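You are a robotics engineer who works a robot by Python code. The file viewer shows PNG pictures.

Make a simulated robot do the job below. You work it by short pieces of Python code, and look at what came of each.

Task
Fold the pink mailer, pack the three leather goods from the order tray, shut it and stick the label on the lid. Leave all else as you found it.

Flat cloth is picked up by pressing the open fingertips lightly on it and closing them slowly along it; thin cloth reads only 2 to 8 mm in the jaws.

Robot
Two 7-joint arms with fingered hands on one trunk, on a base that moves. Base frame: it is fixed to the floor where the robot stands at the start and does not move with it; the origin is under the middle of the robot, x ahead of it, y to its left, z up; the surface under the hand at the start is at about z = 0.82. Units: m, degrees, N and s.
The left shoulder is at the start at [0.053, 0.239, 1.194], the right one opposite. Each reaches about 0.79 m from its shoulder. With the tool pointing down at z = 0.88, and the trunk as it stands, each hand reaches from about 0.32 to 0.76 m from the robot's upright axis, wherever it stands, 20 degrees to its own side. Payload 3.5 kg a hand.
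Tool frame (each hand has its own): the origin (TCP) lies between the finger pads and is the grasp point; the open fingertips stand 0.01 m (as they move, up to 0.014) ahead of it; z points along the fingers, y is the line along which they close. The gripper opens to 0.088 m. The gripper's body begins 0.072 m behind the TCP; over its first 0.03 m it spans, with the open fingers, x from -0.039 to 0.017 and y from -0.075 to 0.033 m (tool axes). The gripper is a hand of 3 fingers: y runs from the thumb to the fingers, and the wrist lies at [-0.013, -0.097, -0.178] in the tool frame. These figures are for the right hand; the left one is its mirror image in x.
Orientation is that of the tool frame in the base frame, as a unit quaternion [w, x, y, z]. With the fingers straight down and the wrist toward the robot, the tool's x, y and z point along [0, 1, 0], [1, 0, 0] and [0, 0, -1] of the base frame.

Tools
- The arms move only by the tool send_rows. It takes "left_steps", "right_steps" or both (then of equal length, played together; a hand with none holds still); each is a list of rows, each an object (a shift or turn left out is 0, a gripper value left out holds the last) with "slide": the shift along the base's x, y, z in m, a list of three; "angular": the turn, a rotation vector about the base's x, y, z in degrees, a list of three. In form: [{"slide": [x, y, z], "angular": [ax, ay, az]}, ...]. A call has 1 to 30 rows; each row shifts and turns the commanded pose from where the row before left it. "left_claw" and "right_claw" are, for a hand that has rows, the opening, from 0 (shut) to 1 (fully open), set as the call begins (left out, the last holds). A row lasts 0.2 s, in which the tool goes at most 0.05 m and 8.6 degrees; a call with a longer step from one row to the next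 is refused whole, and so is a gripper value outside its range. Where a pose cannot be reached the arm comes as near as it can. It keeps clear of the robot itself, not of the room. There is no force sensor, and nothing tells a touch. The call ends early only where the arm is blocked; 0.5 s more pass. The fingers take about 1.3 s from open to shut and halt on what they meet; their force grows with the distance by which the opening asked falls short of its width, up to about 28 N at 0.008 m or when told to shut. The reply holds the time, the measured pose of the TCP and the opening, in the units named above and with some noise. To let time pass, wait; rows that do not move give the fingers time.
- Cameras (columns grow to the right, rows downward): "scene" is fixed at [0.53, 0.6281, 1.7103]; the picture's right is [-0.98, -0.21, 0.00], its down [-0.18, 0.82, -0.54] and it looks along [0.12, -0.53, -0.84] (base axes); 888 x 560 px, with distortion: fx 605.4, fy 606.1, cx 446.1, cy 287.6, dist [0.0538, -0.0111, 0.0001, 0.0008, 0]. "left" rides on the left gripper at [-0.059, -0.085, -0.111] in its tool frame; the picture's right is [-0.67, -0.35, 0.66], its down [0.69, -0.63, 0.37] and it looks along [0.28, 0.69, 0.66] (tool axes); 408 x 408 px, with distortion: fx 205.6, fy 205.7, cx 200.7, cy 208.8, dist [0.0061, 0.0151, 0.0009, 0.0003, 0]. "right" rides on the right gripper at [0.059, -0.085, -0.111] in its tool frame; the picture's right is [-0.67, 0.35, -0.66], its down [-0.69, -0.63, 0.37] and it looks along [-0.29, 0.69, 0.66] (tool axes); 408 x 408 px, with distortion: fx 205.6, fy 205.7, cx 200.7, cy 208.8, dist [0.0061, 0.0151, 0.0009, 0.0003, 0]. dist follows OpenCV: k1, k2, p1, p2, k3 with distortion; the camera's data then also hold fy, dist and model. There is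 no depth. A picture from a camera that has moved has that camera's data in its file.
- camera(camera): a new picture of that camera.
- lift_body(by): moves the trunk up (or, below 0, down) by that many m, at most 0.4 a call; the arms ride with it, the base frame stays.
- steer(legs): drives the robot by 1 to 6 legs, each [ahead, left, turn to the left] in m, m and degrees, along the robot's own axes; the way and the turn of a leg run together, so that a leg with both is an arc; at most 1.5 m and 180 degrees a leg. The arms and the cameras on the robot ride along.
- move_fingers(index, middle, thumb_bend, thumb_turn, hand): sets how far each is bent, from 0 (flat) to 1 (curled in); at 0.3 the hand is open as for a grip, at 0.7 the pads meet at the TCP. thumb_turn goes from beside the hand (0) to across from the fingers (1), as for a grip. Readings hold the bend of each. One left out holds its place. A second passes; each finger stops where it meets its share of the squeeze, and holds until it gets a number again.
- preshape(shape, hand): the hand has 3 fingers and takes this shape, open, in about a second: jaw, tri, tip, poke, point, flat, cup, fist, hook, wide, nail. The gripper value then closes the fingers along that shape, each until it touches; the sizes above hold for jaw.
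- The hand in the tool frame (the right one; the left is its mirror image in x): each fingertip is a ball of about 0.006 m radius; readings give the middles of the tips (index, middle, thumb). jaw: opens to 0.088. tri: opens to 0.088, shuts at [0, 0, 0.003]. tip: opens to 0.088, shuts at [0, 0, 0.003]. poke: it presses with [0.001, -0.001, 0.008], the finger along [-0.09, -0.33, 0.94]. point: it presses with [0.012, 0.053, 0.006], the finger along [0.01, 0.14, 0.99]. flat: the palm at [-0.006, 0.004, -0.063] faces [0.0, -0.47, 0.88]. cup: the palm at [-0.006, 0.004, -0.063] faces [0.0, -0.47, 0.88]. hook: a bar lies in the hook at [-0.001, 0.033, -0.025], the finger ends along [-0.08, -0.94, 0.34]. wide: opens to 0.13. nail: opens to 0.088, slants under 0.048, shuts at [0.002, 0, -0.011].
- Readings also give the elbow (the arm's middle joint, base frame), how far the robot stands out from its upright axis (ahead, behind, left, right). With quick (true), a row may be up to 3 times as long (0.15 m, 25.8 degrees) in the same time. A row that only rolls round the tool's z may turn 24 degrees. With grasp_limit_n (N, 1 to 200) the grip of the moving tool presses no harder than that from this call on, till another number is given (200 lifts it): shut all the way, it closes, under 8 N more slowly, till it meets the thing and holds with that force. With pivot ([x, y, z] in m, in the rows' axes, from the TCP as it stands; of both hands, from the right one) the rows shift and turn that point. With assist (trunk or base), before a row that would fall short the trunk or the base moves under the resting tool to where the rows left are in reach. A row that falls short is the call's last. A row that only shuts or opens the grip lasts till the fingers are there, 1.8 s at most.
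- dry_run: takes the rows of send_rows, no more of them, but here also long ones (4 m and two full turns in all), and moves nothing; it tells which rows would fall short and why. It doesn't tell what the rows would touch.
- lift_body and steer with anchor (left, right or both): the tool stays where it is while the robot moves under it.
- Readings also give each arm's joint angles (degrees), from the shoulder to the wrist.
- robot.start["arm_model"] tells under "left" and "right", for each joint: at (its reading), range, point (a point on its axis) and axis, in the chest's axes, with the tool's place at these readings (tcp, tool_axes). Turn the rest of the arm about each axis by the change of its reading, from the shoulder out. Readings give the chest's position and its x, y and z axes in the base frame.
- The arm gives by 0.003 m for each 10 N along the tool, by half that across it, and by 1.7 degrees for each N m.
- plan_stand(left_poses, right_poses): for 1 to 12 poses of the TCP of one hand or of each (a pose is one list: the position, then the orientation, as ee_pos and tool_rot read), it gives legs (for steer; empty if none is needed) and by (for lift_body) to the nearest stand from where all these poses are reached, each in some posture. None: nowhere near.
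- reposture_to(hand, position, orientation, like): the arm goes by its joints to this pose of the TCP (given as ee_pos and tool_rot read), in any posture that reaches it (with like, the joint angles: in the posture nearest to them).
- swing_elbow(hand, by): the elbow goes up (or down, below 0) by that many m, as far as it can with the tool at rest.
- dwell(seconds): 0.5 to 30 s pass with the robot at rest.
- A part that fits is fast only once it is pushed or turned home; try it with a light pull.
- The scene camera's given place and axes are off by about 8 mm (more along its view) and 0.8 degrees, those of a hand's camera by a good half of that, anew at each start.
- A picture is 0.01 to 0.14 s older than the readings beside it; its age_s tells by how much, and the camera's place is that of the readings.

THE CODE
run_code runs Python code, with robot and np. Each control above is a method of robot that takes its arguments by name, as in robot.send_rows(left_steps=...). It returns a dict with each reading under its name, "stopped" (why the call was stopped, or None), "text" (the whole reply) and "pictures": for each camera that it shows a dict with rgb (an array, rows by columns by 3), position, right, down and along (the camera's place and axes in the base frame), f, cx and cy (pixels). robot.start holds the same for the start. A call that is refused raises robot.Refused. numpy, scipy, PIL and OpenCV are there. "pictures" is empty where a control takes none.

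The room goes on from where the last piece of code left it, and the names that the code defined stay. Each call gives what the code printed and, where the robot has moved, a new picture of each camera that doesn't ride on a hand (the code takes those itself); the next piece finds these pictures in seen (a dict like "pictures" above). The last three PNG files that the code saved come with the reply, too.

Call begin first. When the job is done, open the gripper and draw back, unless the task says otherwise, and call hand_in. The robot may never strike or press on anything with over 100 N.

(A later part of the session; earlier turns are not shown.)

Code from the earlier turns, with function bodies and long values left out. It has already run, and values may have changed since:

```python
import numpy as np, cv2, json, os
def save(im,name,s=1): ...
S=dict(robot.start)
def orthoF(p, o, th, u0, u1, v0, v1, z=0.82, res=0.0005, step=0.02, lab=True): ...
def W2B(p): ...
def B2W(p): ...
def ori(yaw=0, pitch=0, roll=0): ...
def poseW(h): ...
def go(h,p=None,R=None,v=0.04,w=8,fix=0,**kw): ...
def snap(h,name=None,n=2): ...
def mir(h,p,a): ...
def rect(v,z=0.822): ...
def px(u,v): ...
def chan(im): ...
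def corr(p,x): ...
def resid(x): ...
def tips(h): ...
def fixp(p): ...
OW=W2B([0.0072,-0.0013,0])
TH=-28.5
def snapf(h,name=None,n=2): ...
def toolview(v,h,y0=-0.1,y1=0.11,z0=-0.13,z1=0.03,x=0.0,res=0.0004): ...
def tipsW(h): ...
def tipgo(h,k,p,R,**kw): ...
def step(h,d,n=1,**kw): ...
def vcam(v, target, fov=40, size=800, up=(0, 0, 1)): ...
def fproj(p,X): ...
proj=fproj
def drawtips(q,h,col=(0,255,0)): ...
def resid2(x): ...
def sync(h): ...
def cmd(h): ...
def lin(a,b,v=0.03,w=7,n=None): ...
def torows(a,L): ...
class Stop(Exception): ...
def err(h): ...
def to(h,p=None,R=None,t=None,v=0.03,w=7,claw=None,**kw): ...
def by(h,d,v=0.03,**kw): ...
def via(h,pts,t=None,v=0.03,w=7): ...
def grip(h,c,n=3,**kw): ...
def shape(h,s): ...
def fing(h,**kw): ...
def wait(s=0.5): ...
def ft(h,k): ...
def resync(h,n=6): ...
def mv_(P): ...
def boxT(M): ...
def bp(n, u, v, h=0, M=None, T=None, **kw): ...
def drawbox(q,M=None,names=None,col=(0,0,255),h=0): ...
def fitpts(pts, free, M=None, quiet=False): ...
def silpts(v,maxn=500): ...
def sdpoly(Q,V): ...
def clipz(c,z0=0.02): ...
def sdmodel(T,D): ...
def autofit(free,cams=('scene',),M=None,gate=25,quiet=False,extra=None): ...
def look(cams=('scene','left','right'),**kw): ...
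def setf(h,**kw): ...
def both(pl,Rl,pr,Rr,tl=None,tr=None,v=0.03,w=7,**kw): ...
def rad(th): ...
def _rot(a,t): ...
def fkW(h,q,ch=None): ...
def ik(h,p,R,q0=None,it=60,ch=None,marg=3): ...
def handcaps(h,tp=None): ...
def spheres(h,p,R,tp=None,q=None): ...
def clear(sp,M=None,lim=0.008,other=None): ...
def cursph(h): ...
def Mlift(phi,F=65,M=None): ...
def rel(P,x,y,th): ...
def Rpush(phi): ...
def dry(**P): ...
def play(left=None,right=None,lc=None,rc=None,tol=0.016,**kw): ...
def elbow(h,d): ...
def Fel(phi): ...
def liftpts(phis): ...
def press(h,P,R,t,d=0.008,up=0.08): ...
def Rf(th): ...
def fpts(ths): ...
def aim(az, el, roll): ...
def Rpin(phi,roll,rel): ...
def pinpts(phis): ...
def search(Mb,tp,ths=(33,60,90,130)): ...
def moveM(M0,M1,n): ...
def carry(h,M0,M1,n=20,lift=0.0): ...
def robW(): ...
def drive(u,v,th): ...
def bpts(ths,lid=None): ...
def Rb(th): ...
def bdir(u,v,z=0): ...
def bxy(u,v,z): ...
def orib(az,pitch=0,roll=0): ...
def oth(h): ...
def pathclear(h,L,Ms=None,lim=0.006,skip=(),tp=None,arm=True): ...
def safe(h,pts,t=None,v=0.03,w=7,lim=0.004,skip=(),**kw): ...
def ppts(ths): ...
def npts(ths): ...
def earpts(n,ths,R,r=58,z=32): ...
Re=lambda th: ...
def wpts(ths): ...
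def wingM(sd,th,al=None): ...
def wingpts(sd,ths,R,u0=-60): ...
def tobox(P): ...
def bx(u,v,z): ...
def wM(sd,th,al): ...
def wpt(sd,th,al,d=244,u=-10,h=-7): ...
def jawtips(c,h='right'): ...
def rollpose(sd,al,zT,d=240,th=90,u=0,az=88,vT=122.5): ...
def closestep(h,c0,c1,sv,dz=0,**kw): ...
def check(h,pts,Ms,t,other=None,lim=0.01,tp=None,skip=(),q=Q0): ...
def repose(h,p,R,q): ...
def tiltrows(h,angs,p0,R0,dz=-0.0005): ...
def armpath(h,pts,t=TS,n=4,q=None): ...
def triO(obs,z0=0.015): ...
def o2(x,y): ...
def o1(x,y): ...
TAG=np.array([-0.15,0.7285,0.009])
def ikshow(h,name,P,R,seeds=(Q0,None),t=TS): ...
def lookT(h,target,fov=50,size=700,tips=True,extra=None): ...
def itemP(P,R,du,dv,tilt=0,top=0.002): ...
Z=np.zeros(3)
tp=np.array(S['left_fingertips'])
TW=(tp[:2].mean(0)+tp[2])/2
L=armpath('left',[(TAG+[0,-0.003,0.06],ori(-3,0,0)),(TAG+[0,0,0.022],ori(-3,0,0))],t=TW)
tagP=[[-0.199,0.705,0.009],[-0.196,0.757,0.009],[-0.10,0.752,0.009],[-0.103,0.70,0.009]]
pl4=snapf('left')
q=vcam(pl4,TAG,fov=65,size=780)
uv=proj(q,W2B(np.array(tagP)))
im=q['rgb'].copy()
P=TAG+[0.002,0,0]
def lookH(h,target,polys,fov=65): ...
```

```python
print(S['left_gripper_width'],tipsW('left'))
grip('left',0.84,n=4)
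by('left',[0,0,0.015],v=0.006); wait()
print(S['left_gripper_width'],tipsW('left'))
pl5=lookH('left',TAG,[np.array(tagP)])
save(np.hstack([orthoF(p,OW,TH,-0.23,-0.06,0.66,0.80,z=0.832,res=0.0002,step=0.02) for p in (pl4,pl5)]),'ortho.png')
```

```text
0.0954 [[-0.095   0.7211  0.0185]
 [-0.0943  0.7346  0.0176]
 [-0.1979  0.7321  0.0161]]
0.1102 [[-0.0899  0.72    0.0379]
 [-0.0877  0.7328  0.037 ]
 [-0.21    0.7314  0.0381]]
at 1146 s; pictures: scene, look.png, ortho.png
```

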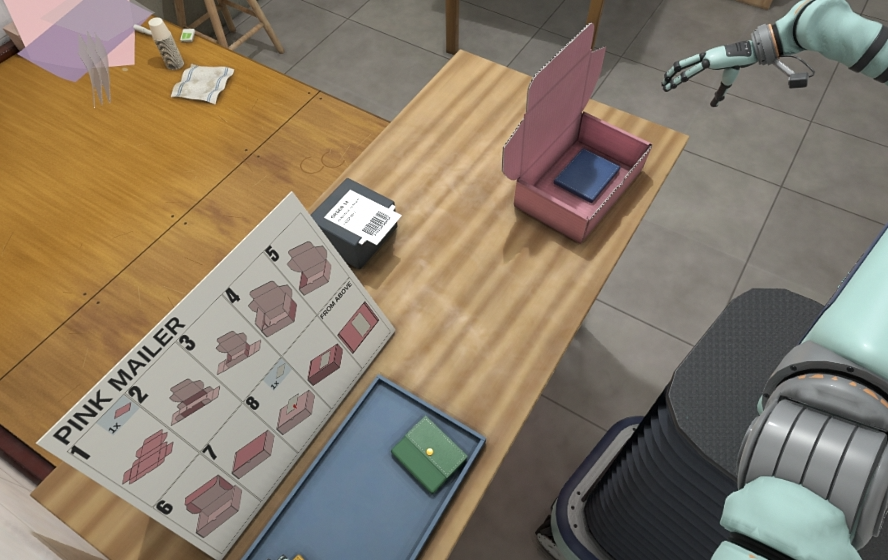

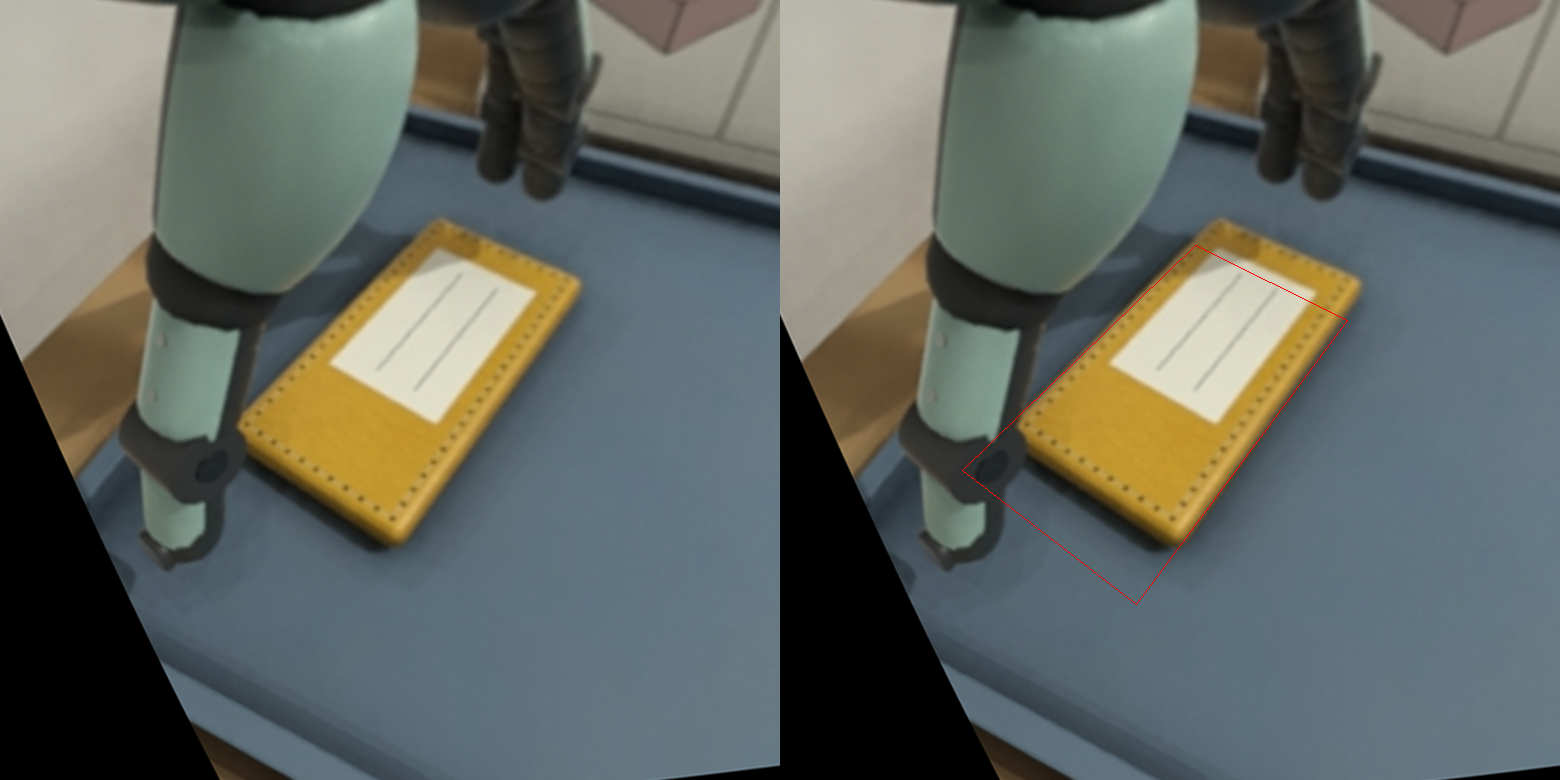

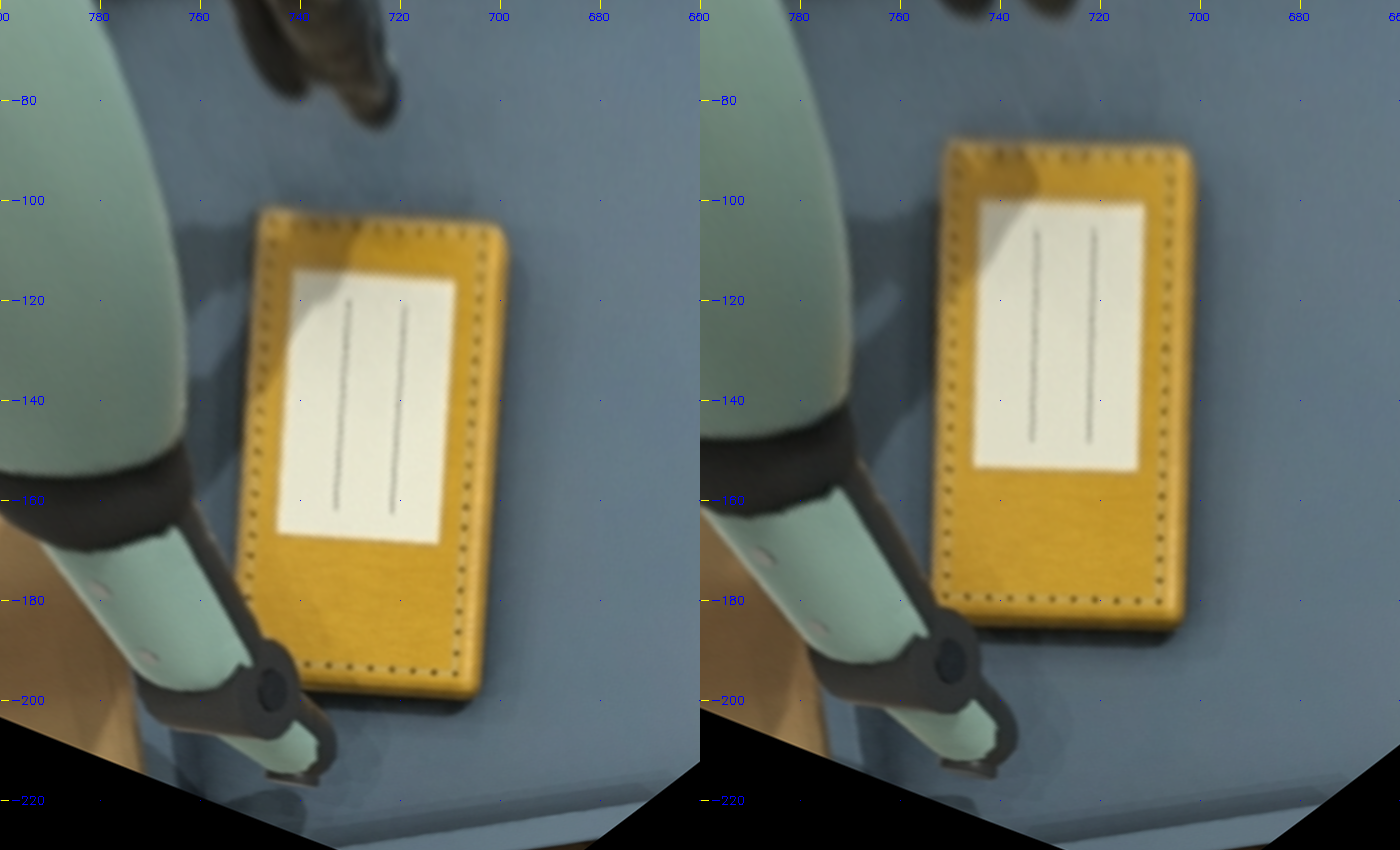

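```python
TAG=np.array([-0.1355,0.7275,0.0135])
grip('left',0.79,n=3)
def meantips(h,n=4):
    a=[];b=[]
    for i in range(n):
        wait(0.5); a.append(tipsW(h)); b.append(S[h+'_fingertips'])
    return np.mean(a,0),np.mean(b,0)
tw,tp=meantips('left'); TW=(tp[:2].mean(0)+tp[2])/2; print(tp,TW)
to('left',TAG+[0,0,0.012],ori(-1.5,0.5,0),t=TW,v=0.005)
tw,_=meantips('left'); print(tw, (tw[:2].mean(0)+tw[2])/2)
d=TAG+[0,0,0.012]-(tw[:2].mean(0)+tw[2])/2; print(d)
by('left',d+[0,0,-0.012],v=0.003)
tw,_=meantips('left',3); print(tw,err('left'))
grip('left',0.0,n=8,grasp_limit_n=9)
tw,_=meantips('left',2); print(S['left_gripper_width'],tw,err('left'))
tagP2=np.array(tagP)+[0.0145,-0.001,0.001]
lookH('left',TAG,[tagP2]);
```

```text
[[-0.0056  0.0568 -0.0017]
 [ 0.0093  0.057  -0.001 ]
 [ 0.0002 -0.0583 -0.0018]] [ 0.001  -0.0007 -0.0016]
[[-0.0785  0.7192  0.0252]
 [-0.0778  0.7341  0.0245]
 [-0.1934  0.7285  0.0245]] [-0.1358  0.7276  0.0247]
[ 0.0003 -0.0001  0.0008]
[[-0.0785  0.7205  0.0139]
 [-0.0779  0.7354  0.0132]
 [-0.1934  0.7298  0.0132]] (array([-0.6,  1.5, -1. ]), array([ 0. ,  0.1, -0.3]))
0.0833 [[-0.0845  0.7219  0.0126]
 [-0.0851  0.7357  0.0127]
 [-0.1872  0.7306  0.0138]] (array([-1.1,  1.8,  1.5]), array([ 0.2, -0. , -0.3]))
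at 1169 s; pictures: scene, look.png
```

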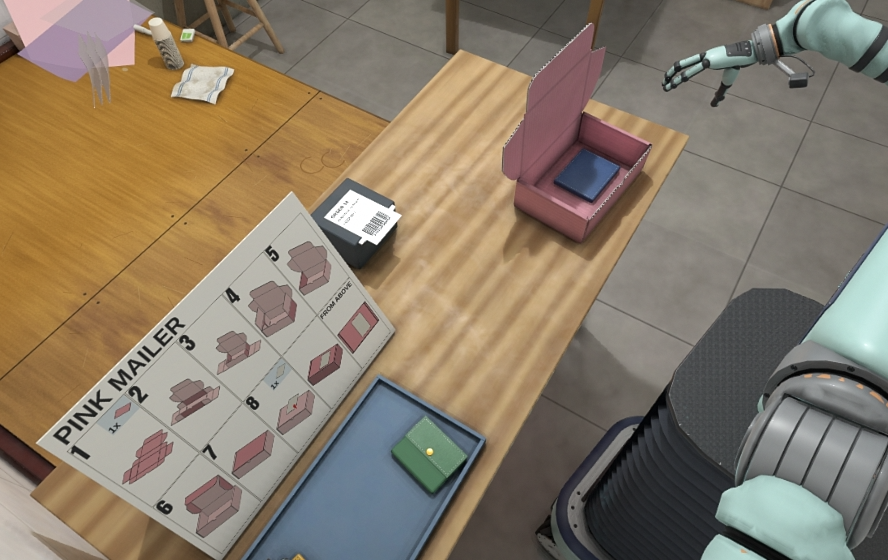

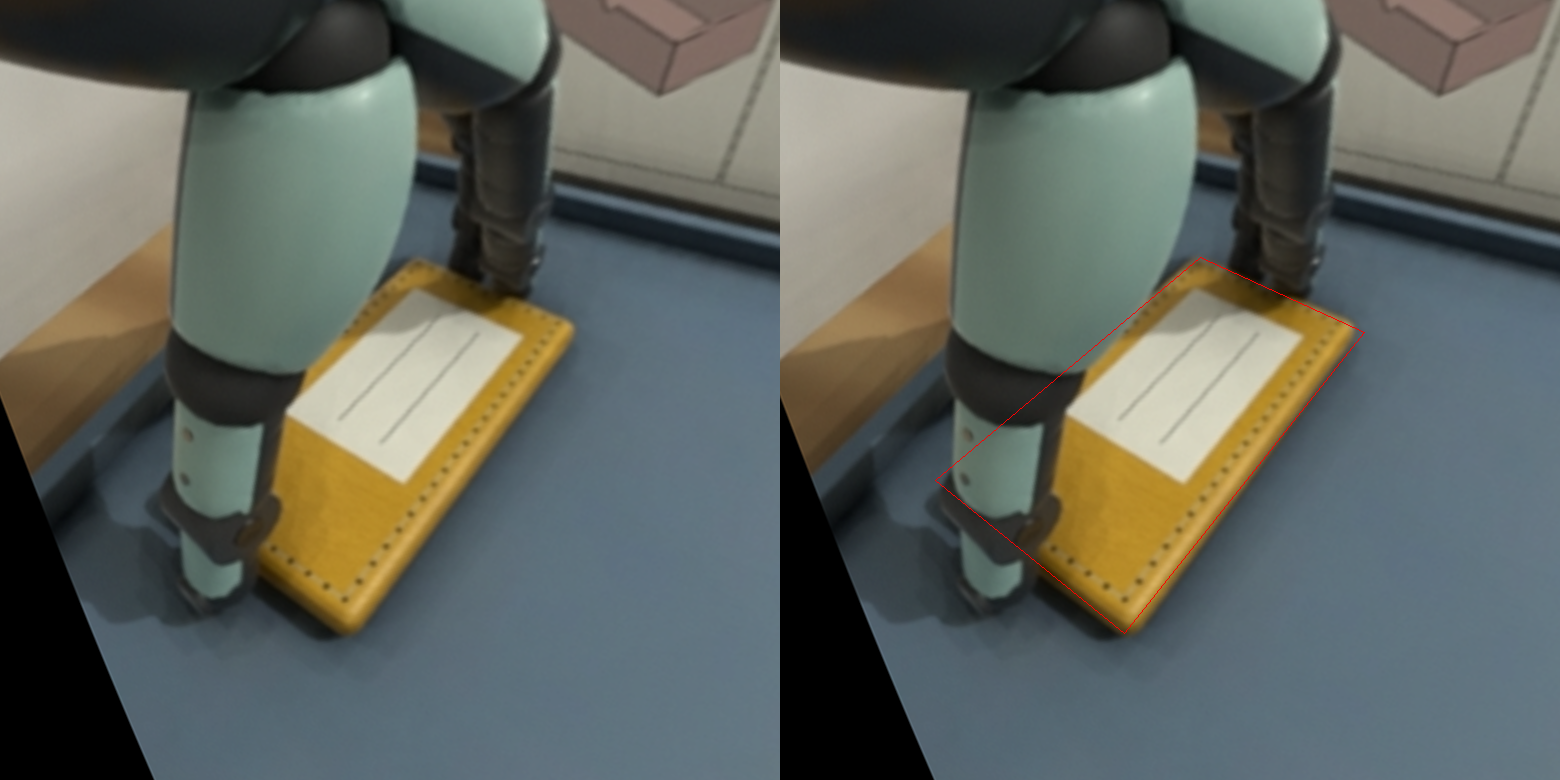

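```python
grip('left',0.82,n=4)
by('left',[0,0,0.03],v=0.008); wait()
pl5=snapf('left')
save(orthoF(pl5,OW,TH,-0.23,-0.06,0.66,0.80,z=0.830,res=0.0002,step=0.02),'ortho.png')
L=armpath('left',[(np.array([-0.135,0.72,0.07]),ori(-1.5,0,0)),(np.array([-0.135,0.7275,0.07]),ori(88.5,0,0)),(np.array([-0.135,0.7275,0.0]),ori(88.5,0,0))],t=Z,n=3)
```

```text
0 [-0.135  0.72   0.07 ] [-19.  76.  15.  85. 104. -51.  -5.] 0.0 el [-0.5   0.65  0.31] wr [-0.23  0.74  0.25]
3 [-0.135  0.722  0.07 ] [-24.  82.  11.  93.  80. -44.  37.] 0.0 el [-0.5   0.66  0.33] wr [-0.23  0.7   0.25]
6 [-0.135  0.723  0.07 ] [-20.  82.   9.  98.  65. -59.  74.] 0.0 el [-0.49  0.66  0.33] wr [-0.22  0.67  0.25]
9 [-0.135  0.725  0.07 ] [-12.  81.   2.  99.  64. -79. 103.] 0.0 el [-0.47  0.66  0.32] wr [-0.19  0.65  0.25]
12 [-0.135  0.727  0.07 ] [  -0.   78.   -5.   96.   71. -100.  127.] 0.0 el [-0.44  0.65  0.3 ] wr [-0.16  0.63  0.25]
15 [-0.135  0.728  0.023] [   5.   72.  -11.   90.   66. -102.  133.] 0.0 el [-0.43  0.64  0.27] wr [-0.15  0.63  0.2 ]
16 [-0.135  0.728  0.   ] [  6.  69. -13.  87.  62. -99. 132.] 0.0 el [-0.43  0.63  0.25] wr [-0.15  0.63  0.18]
every row is in reach
left fingertips at the last pose, as now bent (base frame): [[0.778, 0.621, 0.821], [0.766, 0.629, 0.821], [0.714, 0.522, 0.823]]
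at 1180 s; pictures: scene, ortho.png
```

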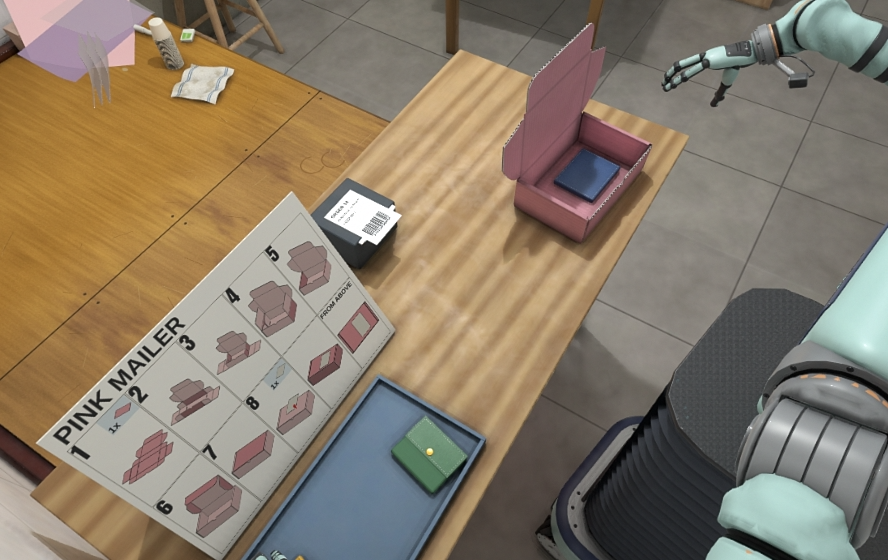

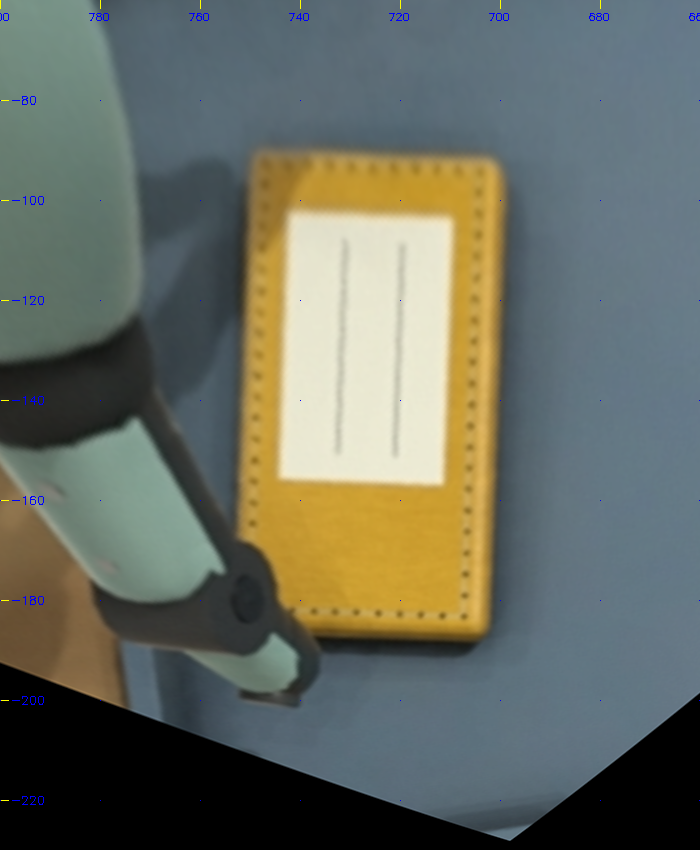

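```python
to('left',np.array([-0.135,0.72,0.07]))
shape('left','jaw'); grip('left',0.70,n=4)
to('left',np.array([-0.1385,0.725,0.06]),ori(88.3,0,0))
tw,tp=meantips('left',3); print(tw,S['left_joint angles'])
TFl=tp[:2].mean(0)
to('left',np.array([-0.1385,0.7615,0.028]),t=TFl,v=0.01)
tw,tp=meantips('left',2); print(tw)
tagP3=np.array([[-0.187,0.702,0.01],[-0.186,0.753,0.01],[-0.09,0.75,0.01],[-0.0915,0.699,0.01]])
lookH('left',np.array([-0.1385,0.74,0.01]),[tagP3]);
```

```text
[[-0.1344  0.7637  0.0557]
 [-0.1483  0.7644  0.0561]
 [-0.1417  0.6898  0.0568]] [0.9, 74.1, -3.7, 94.6, 70.6, -107.2, 133.3]
[[-0.1326  0.762   0.0284]
 [-0.1466  0.7627  0.0287]
 [-0.1399  0.688   0.0294]]
at 1197 s; pictures: scene, look.png
```

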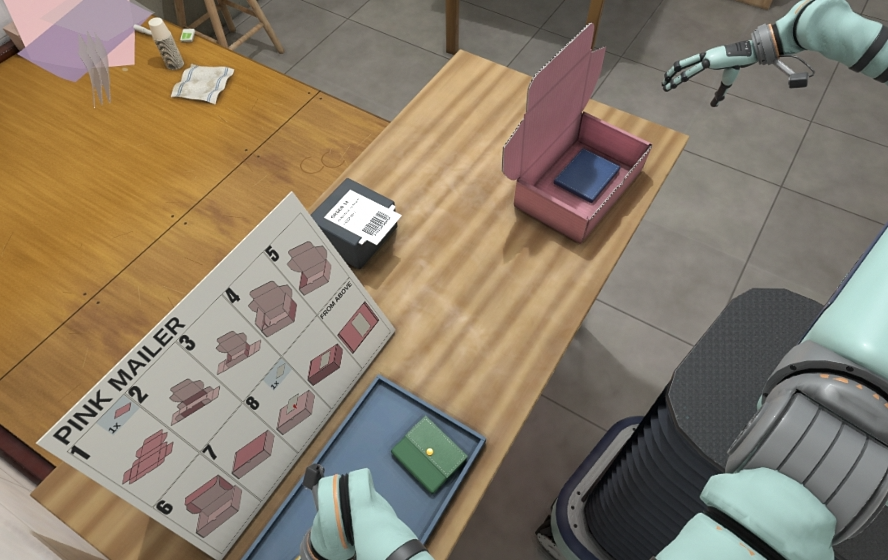

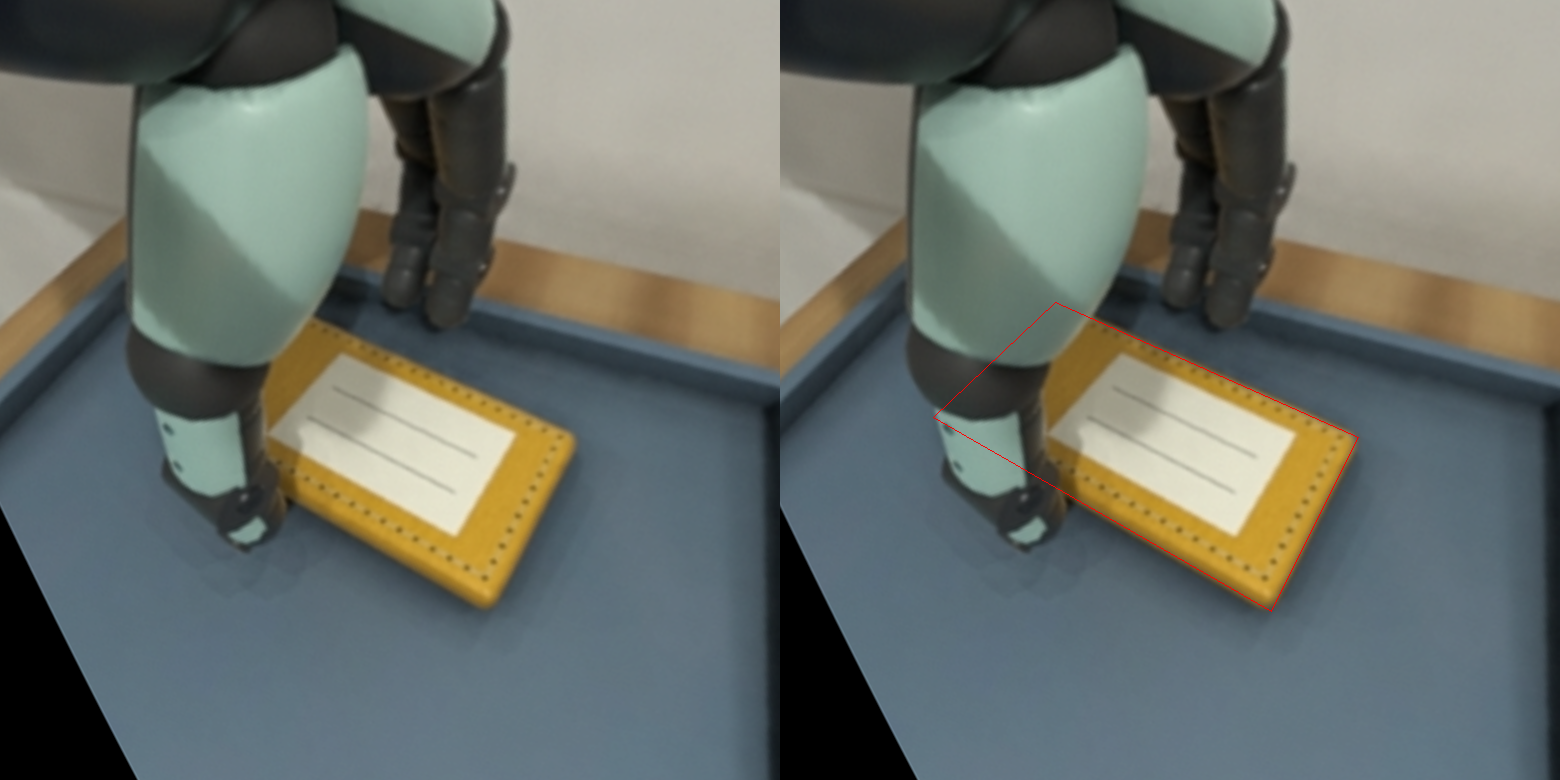

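```python
to('left',np.array([-0.138,0.7605,0.0125]),t=TFl,v=0.004)
tw,tp=meantips('left',3); print(tw,err('left'))
by('left',[0,0,-0.0012],v=0.002)
tw,tp=meantips('left',3); print(tw,err('left'))
by('left',[0,-0.035,0],v=0.005)
tw,tp=meantips('left',2); print(tw,err('left'))
by('left',[0,0.003,0.0],v=0.005); by('left',[0,0,0.035],v=0.01)
shape('left','nail'); grip('left',0.66,n=4)
tw,tp=meantips('left',3); print(tp,S['left_gripper_width'],S['left_bend'])
pl6=lookH('left',np.array([-0.1385,0.70,0.01]),[tagP3+[0,-0.032,0]]);
save(orthoF(pl6,OW,TH,-0.23,-0.06,0.64,0.80,z=0.830,res=0.0002,step=0.02),'ortho.png')
```

```text
[[-0.1325  0.7624  0.0129]
 [-0.1466  0.7631  0.0127]
 [-0.1399  0.6884  0.0138]] (array([-1.6,  2.2,  0.6]), array([ 0.4, -0. , -0.3]))
[[-0.1317  0.7609  0.0121]
 [-0.1465  0.7625  0.0128]
 [-0.1394  0.6879  0.0134]] (array([-0.4,  2. ,  1.2]), array([ 0.4,  0.1, -0.3]))
[[-0.1313  0.7269  0.0123]
 [-0.1463  0.7268  0.012 ]
 [-0.1394  0.6538  0.0136]] (array([-1.1,  1.5,  1.1]), array([ 0.3,  0.1, -0.4]))
[[-0.0001  0.0348 -0.0046]
 [ 0.0085 -0.0027 -0.0388]
 [-0.0003 -0.0358 -0.0057]] 0.0581 [0.47, 0.93, 0.38, 1.0]
at 1222 s; pictures: scene, look.png, ortho.png
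```

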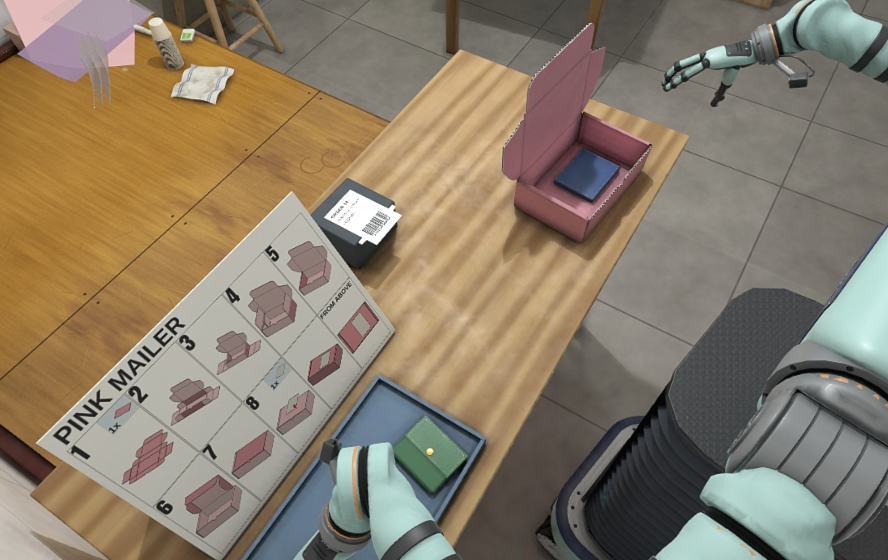

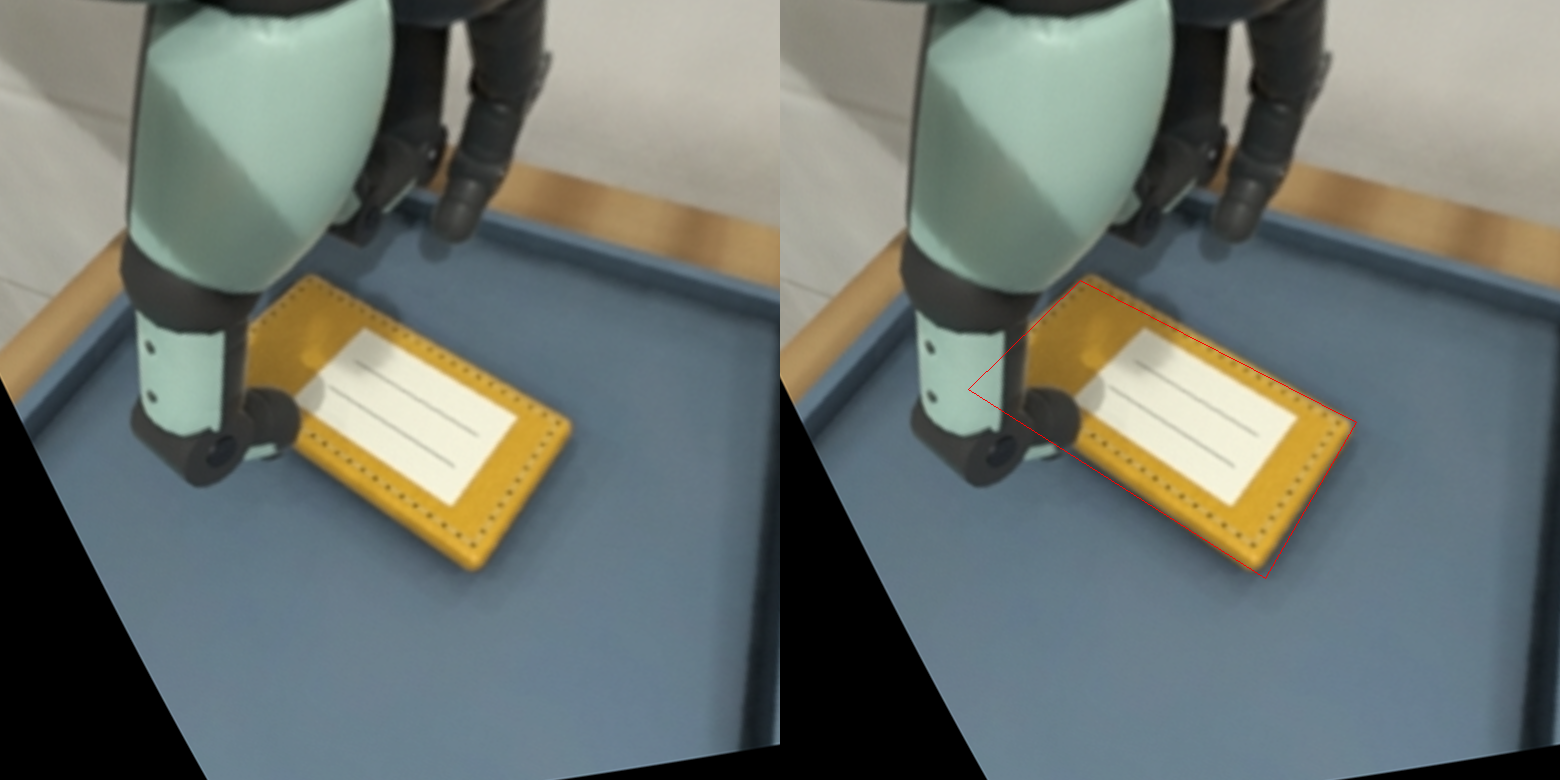

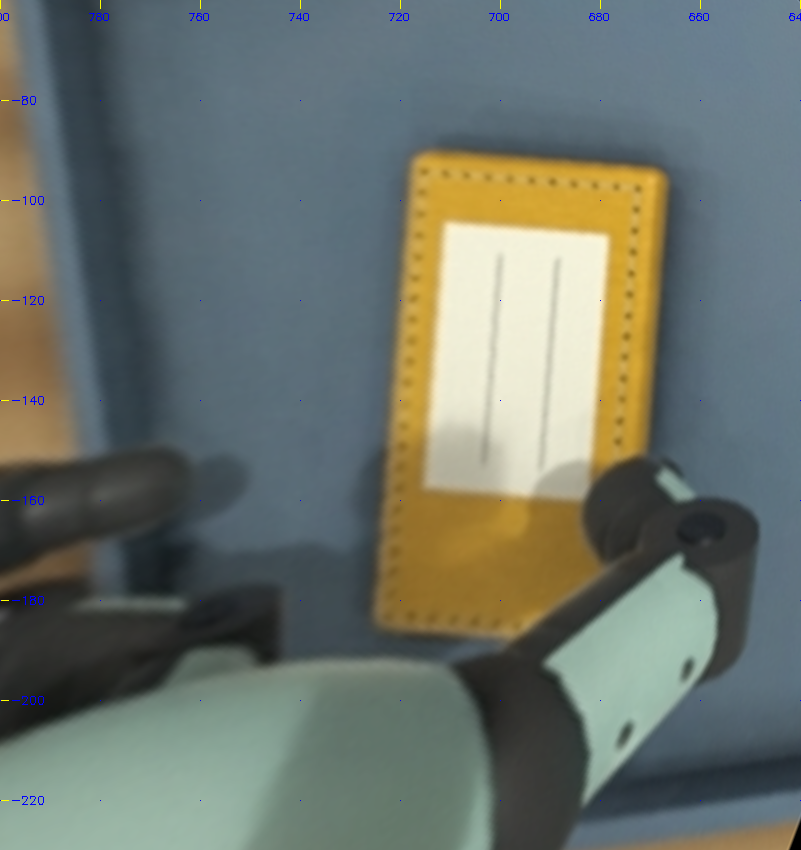

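```python
TAG=np.array([-0.140,0.696,0.0])
TM=(tp[0]+tp[2])/2
to('left',TAG+[0,0,0.025],ori(85.5,-0.7,0),t=TM,v=0.008)
tw,tp=meantips('left',4); d=TAG+[0,0,0.025]-(tw[0]+tw[2])/2; print(tw,d)
by('left',d+[0,0,-0.012],v=0.003)
tw,tp=meantips('left',3); print(tw,err('left'))
grip('left',0.61,n=3)
tw,tp=meantips('left',2); print(tw,err('left'),S['left_gripper_width'])
by('left',[0,0,-0.004],v=0.002)
tw,tp=meantips('left',3); print(tw,err('left'),S['left_gripper_width'])
lookH('left',TAG+[0,0,0.01],[],fov=50);
```

```text
[[-0.1378  0.7339  0.0245]
 [-0.1494  0.6975  0.059 ]
 [-0.1431  0.6635  0.0262]] [ 0.0004 -0.0027 -0.0004]
[[-0.1387  0.7305  0.0135]
 [-0.15    0.6937  0.0479]
 [-0.1441  0.66    0.0155]] (array([-1.7,  1.7,  1.7]), array([0.6, 0. , 0. ]))
[[-0.1394  0.7238  0.0117]
 [-0.15    0.6934  0.0542]
 [-0.1439  0.6647  0.0132]] (array([-1.8,  1. , -1.9]), array([0. , 0.3, 0. ])) 0.0539
[[-0.138   0.7284  0.013 ]
 [-0.1498  0.6936  0.0454]
 [-0.1441  0.6631  0.0138]] (array([-1.5,  2.2,  2.8]), array([0.4, 0. , 0. ])) 0.054
at 1242 s; pictures: scene, look.png
```

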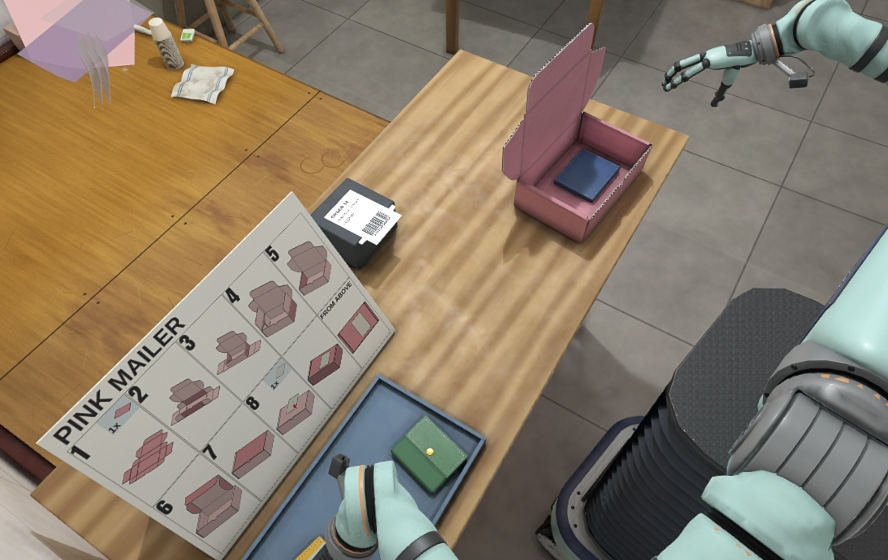

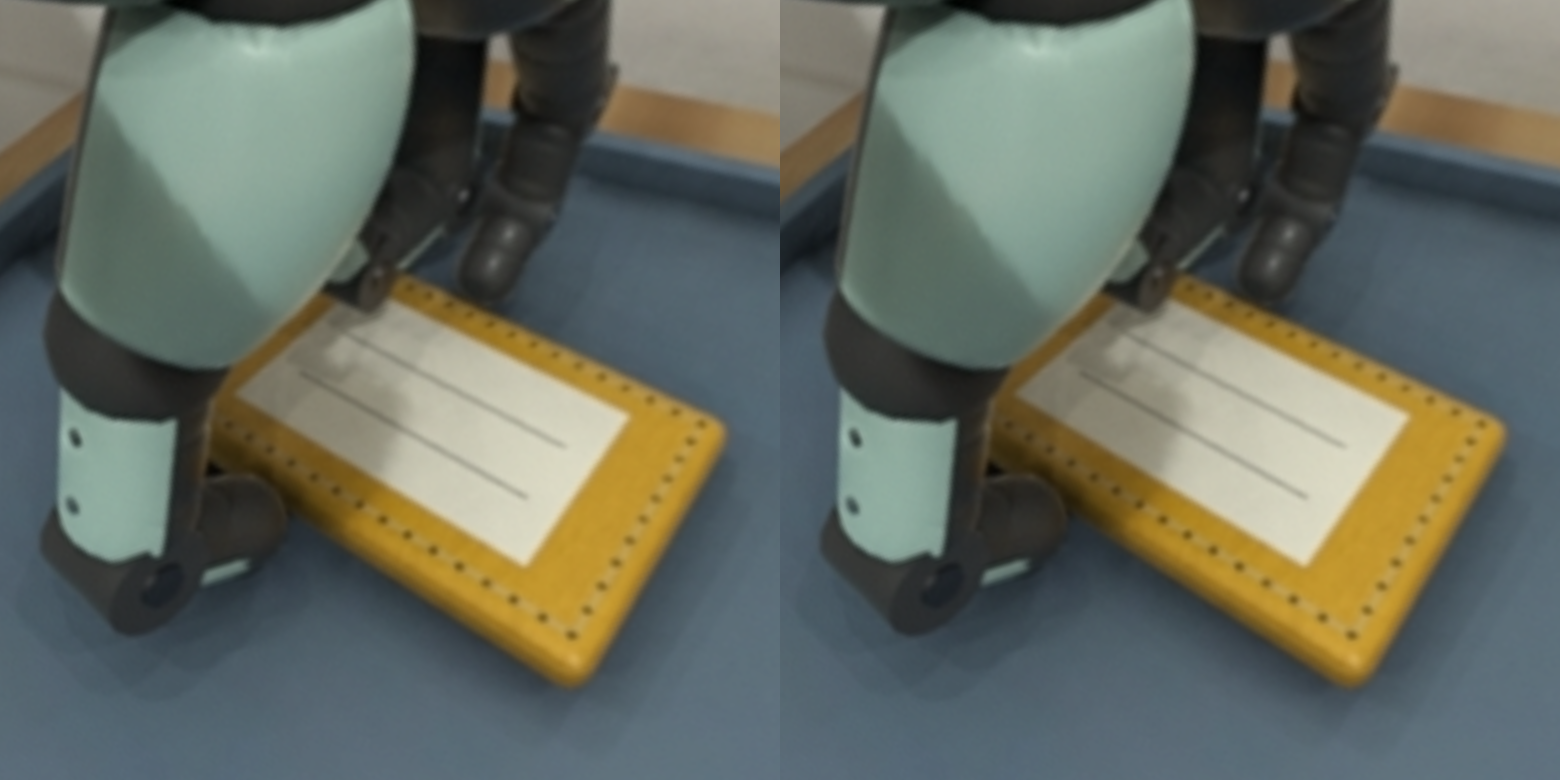

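```python
grip('left',0.0,n=8,grasp_limit_n=5)
tw,tp=meantips('left',2); print(tw,err('left'),S['left_gripper_width'])
by('left',[0,0,0.02],v=0.005)
tw,tp=meantips('left',4); print(tw,err('left'),S['left_gripper_width'])
lookH('left',TAG+[0,0,0.02],[],fov=55);
```

```text
[[-0.1391  0.7251  0.0142]
 [-0.1486  0.694   0.0502]
 [-0.1437  0.6667  0.0143]] (array([-1.6,  2.5,  0.4]), array([0.2, 0.2, 0. ])) 0.0493
[[-0.1401  0.7231  0.0318]
 [-0.1496  0.692   0.0678]
 [-0.1447  0.6647  0.0319]] (array([-2.6,  0.5, -2. ]), array([0.2, 0.2, 0. ])) 0.0493
at 1255 s; pictures: scene, look.png
```

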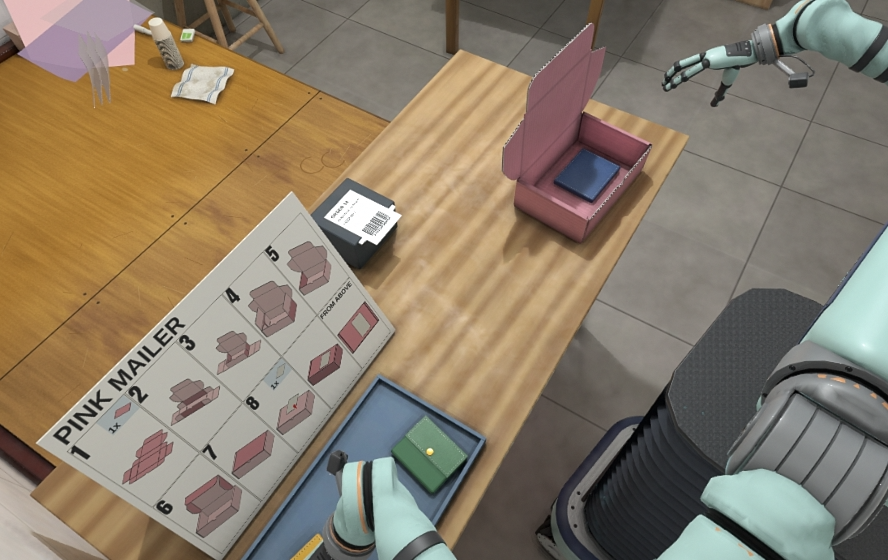

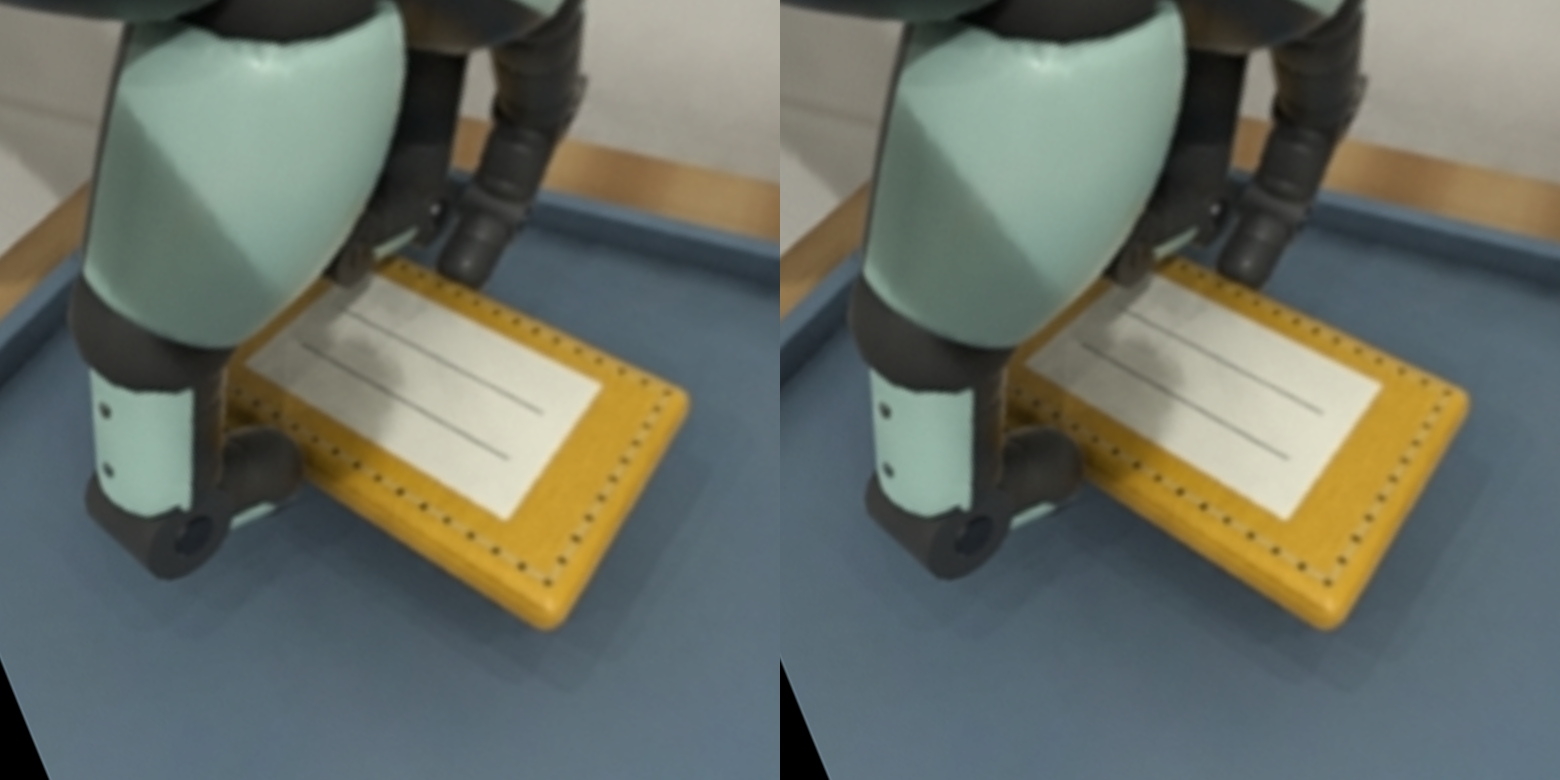

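```python
TM=(tp[0]+tp[2])/2
to('left',np.array([-0.14,0.66,0.055]),ori(45,0,0),t=TM,v=0.012,w=4)
to('left',np.array([-0.105,0.58,0.06]),ori(2,0,0),t=TM,v=0.012,w=4)
print(S['left_gripper_width'],S['left_joint angles'])
drive(-0.525,-0.13,-2.8)
print(S['left_gripper_width'])
P,R=poseW('left')
lookH('left',P,[],fov=60);
```

```text
0.0492 [-11.2, 87.0, -7.9, 109.5, 66.1, -41.1, 48.7]
drive None [-0.5232 -0.1283 -2.6   ]
left offset [ 1.2059  0.3987 -0.425 ] [0.6806 0.3757 0.5309] [0.0674 0.0604 0.1334]
right offset [-0.9554  0.1355  0.5   ] [0.4243 0.5279 0.6285] [-0.0668  0.0056  0.0731]
0.0449
at 1285 s; pictures: scene, look.png
```

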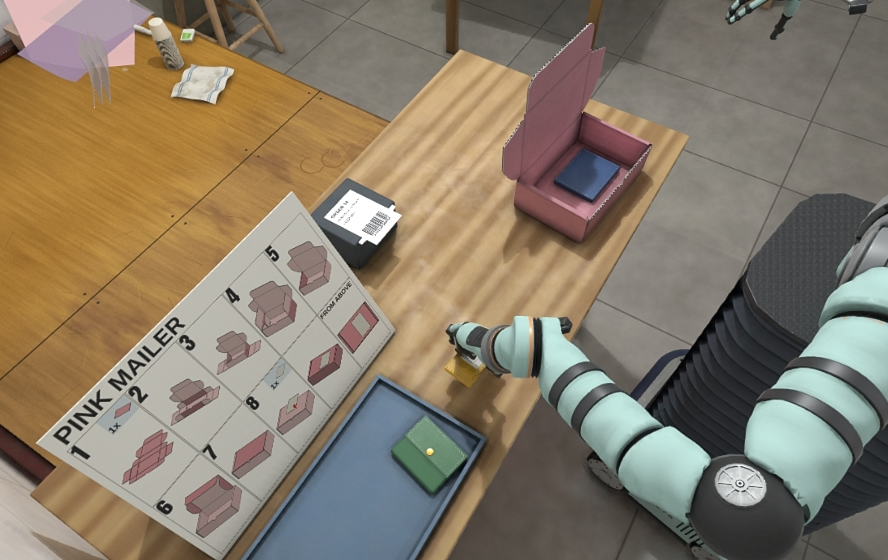

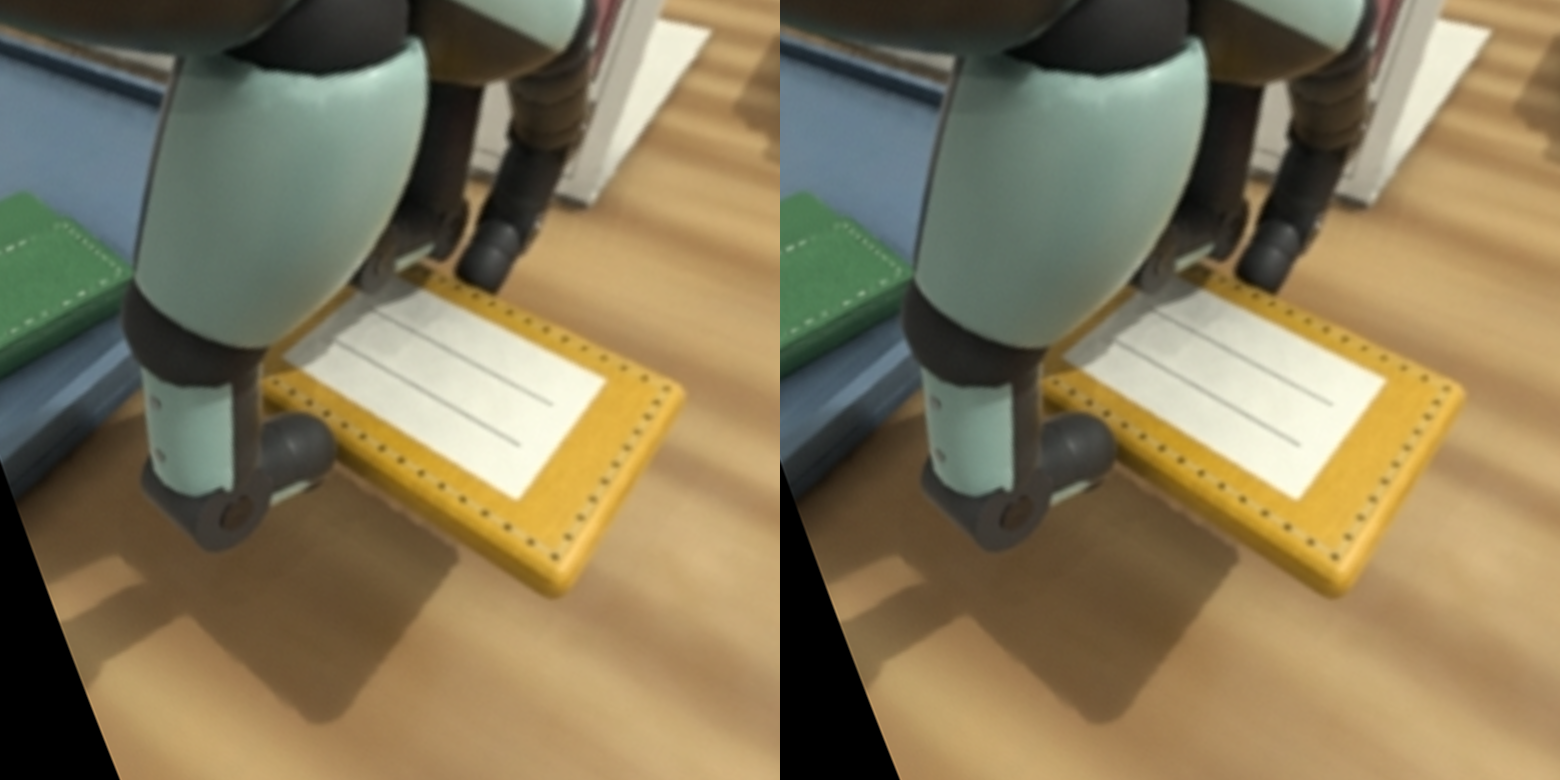

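```python
safe('left',[(np.array([-0.045,0.16,0.065]),orib(0,0,0)),(bx(-15,190,98),orib(0,0,0)),(bx(0,20,98),orib(0,0,0)),(bx(3,-28,60),orib(0,0,0))],t=TM,v=0.018)
print(S['left_gripper_width'])
to('left',bx(3,-28,26),t=TM,v=0.006); wait()
tw,tp=meantips('left',2); print(tobox(tw).round(),S['left_gripper_width'])
lookH('left',bx(3,-28,20),[],fov=70);
```

```text
0.0449
[[ 33. -28.  26.]
 [  1. -20.  62.]
 [-26. -28.  25.]] 0.0449
at 1300 s; pictures: scene, look.png
```

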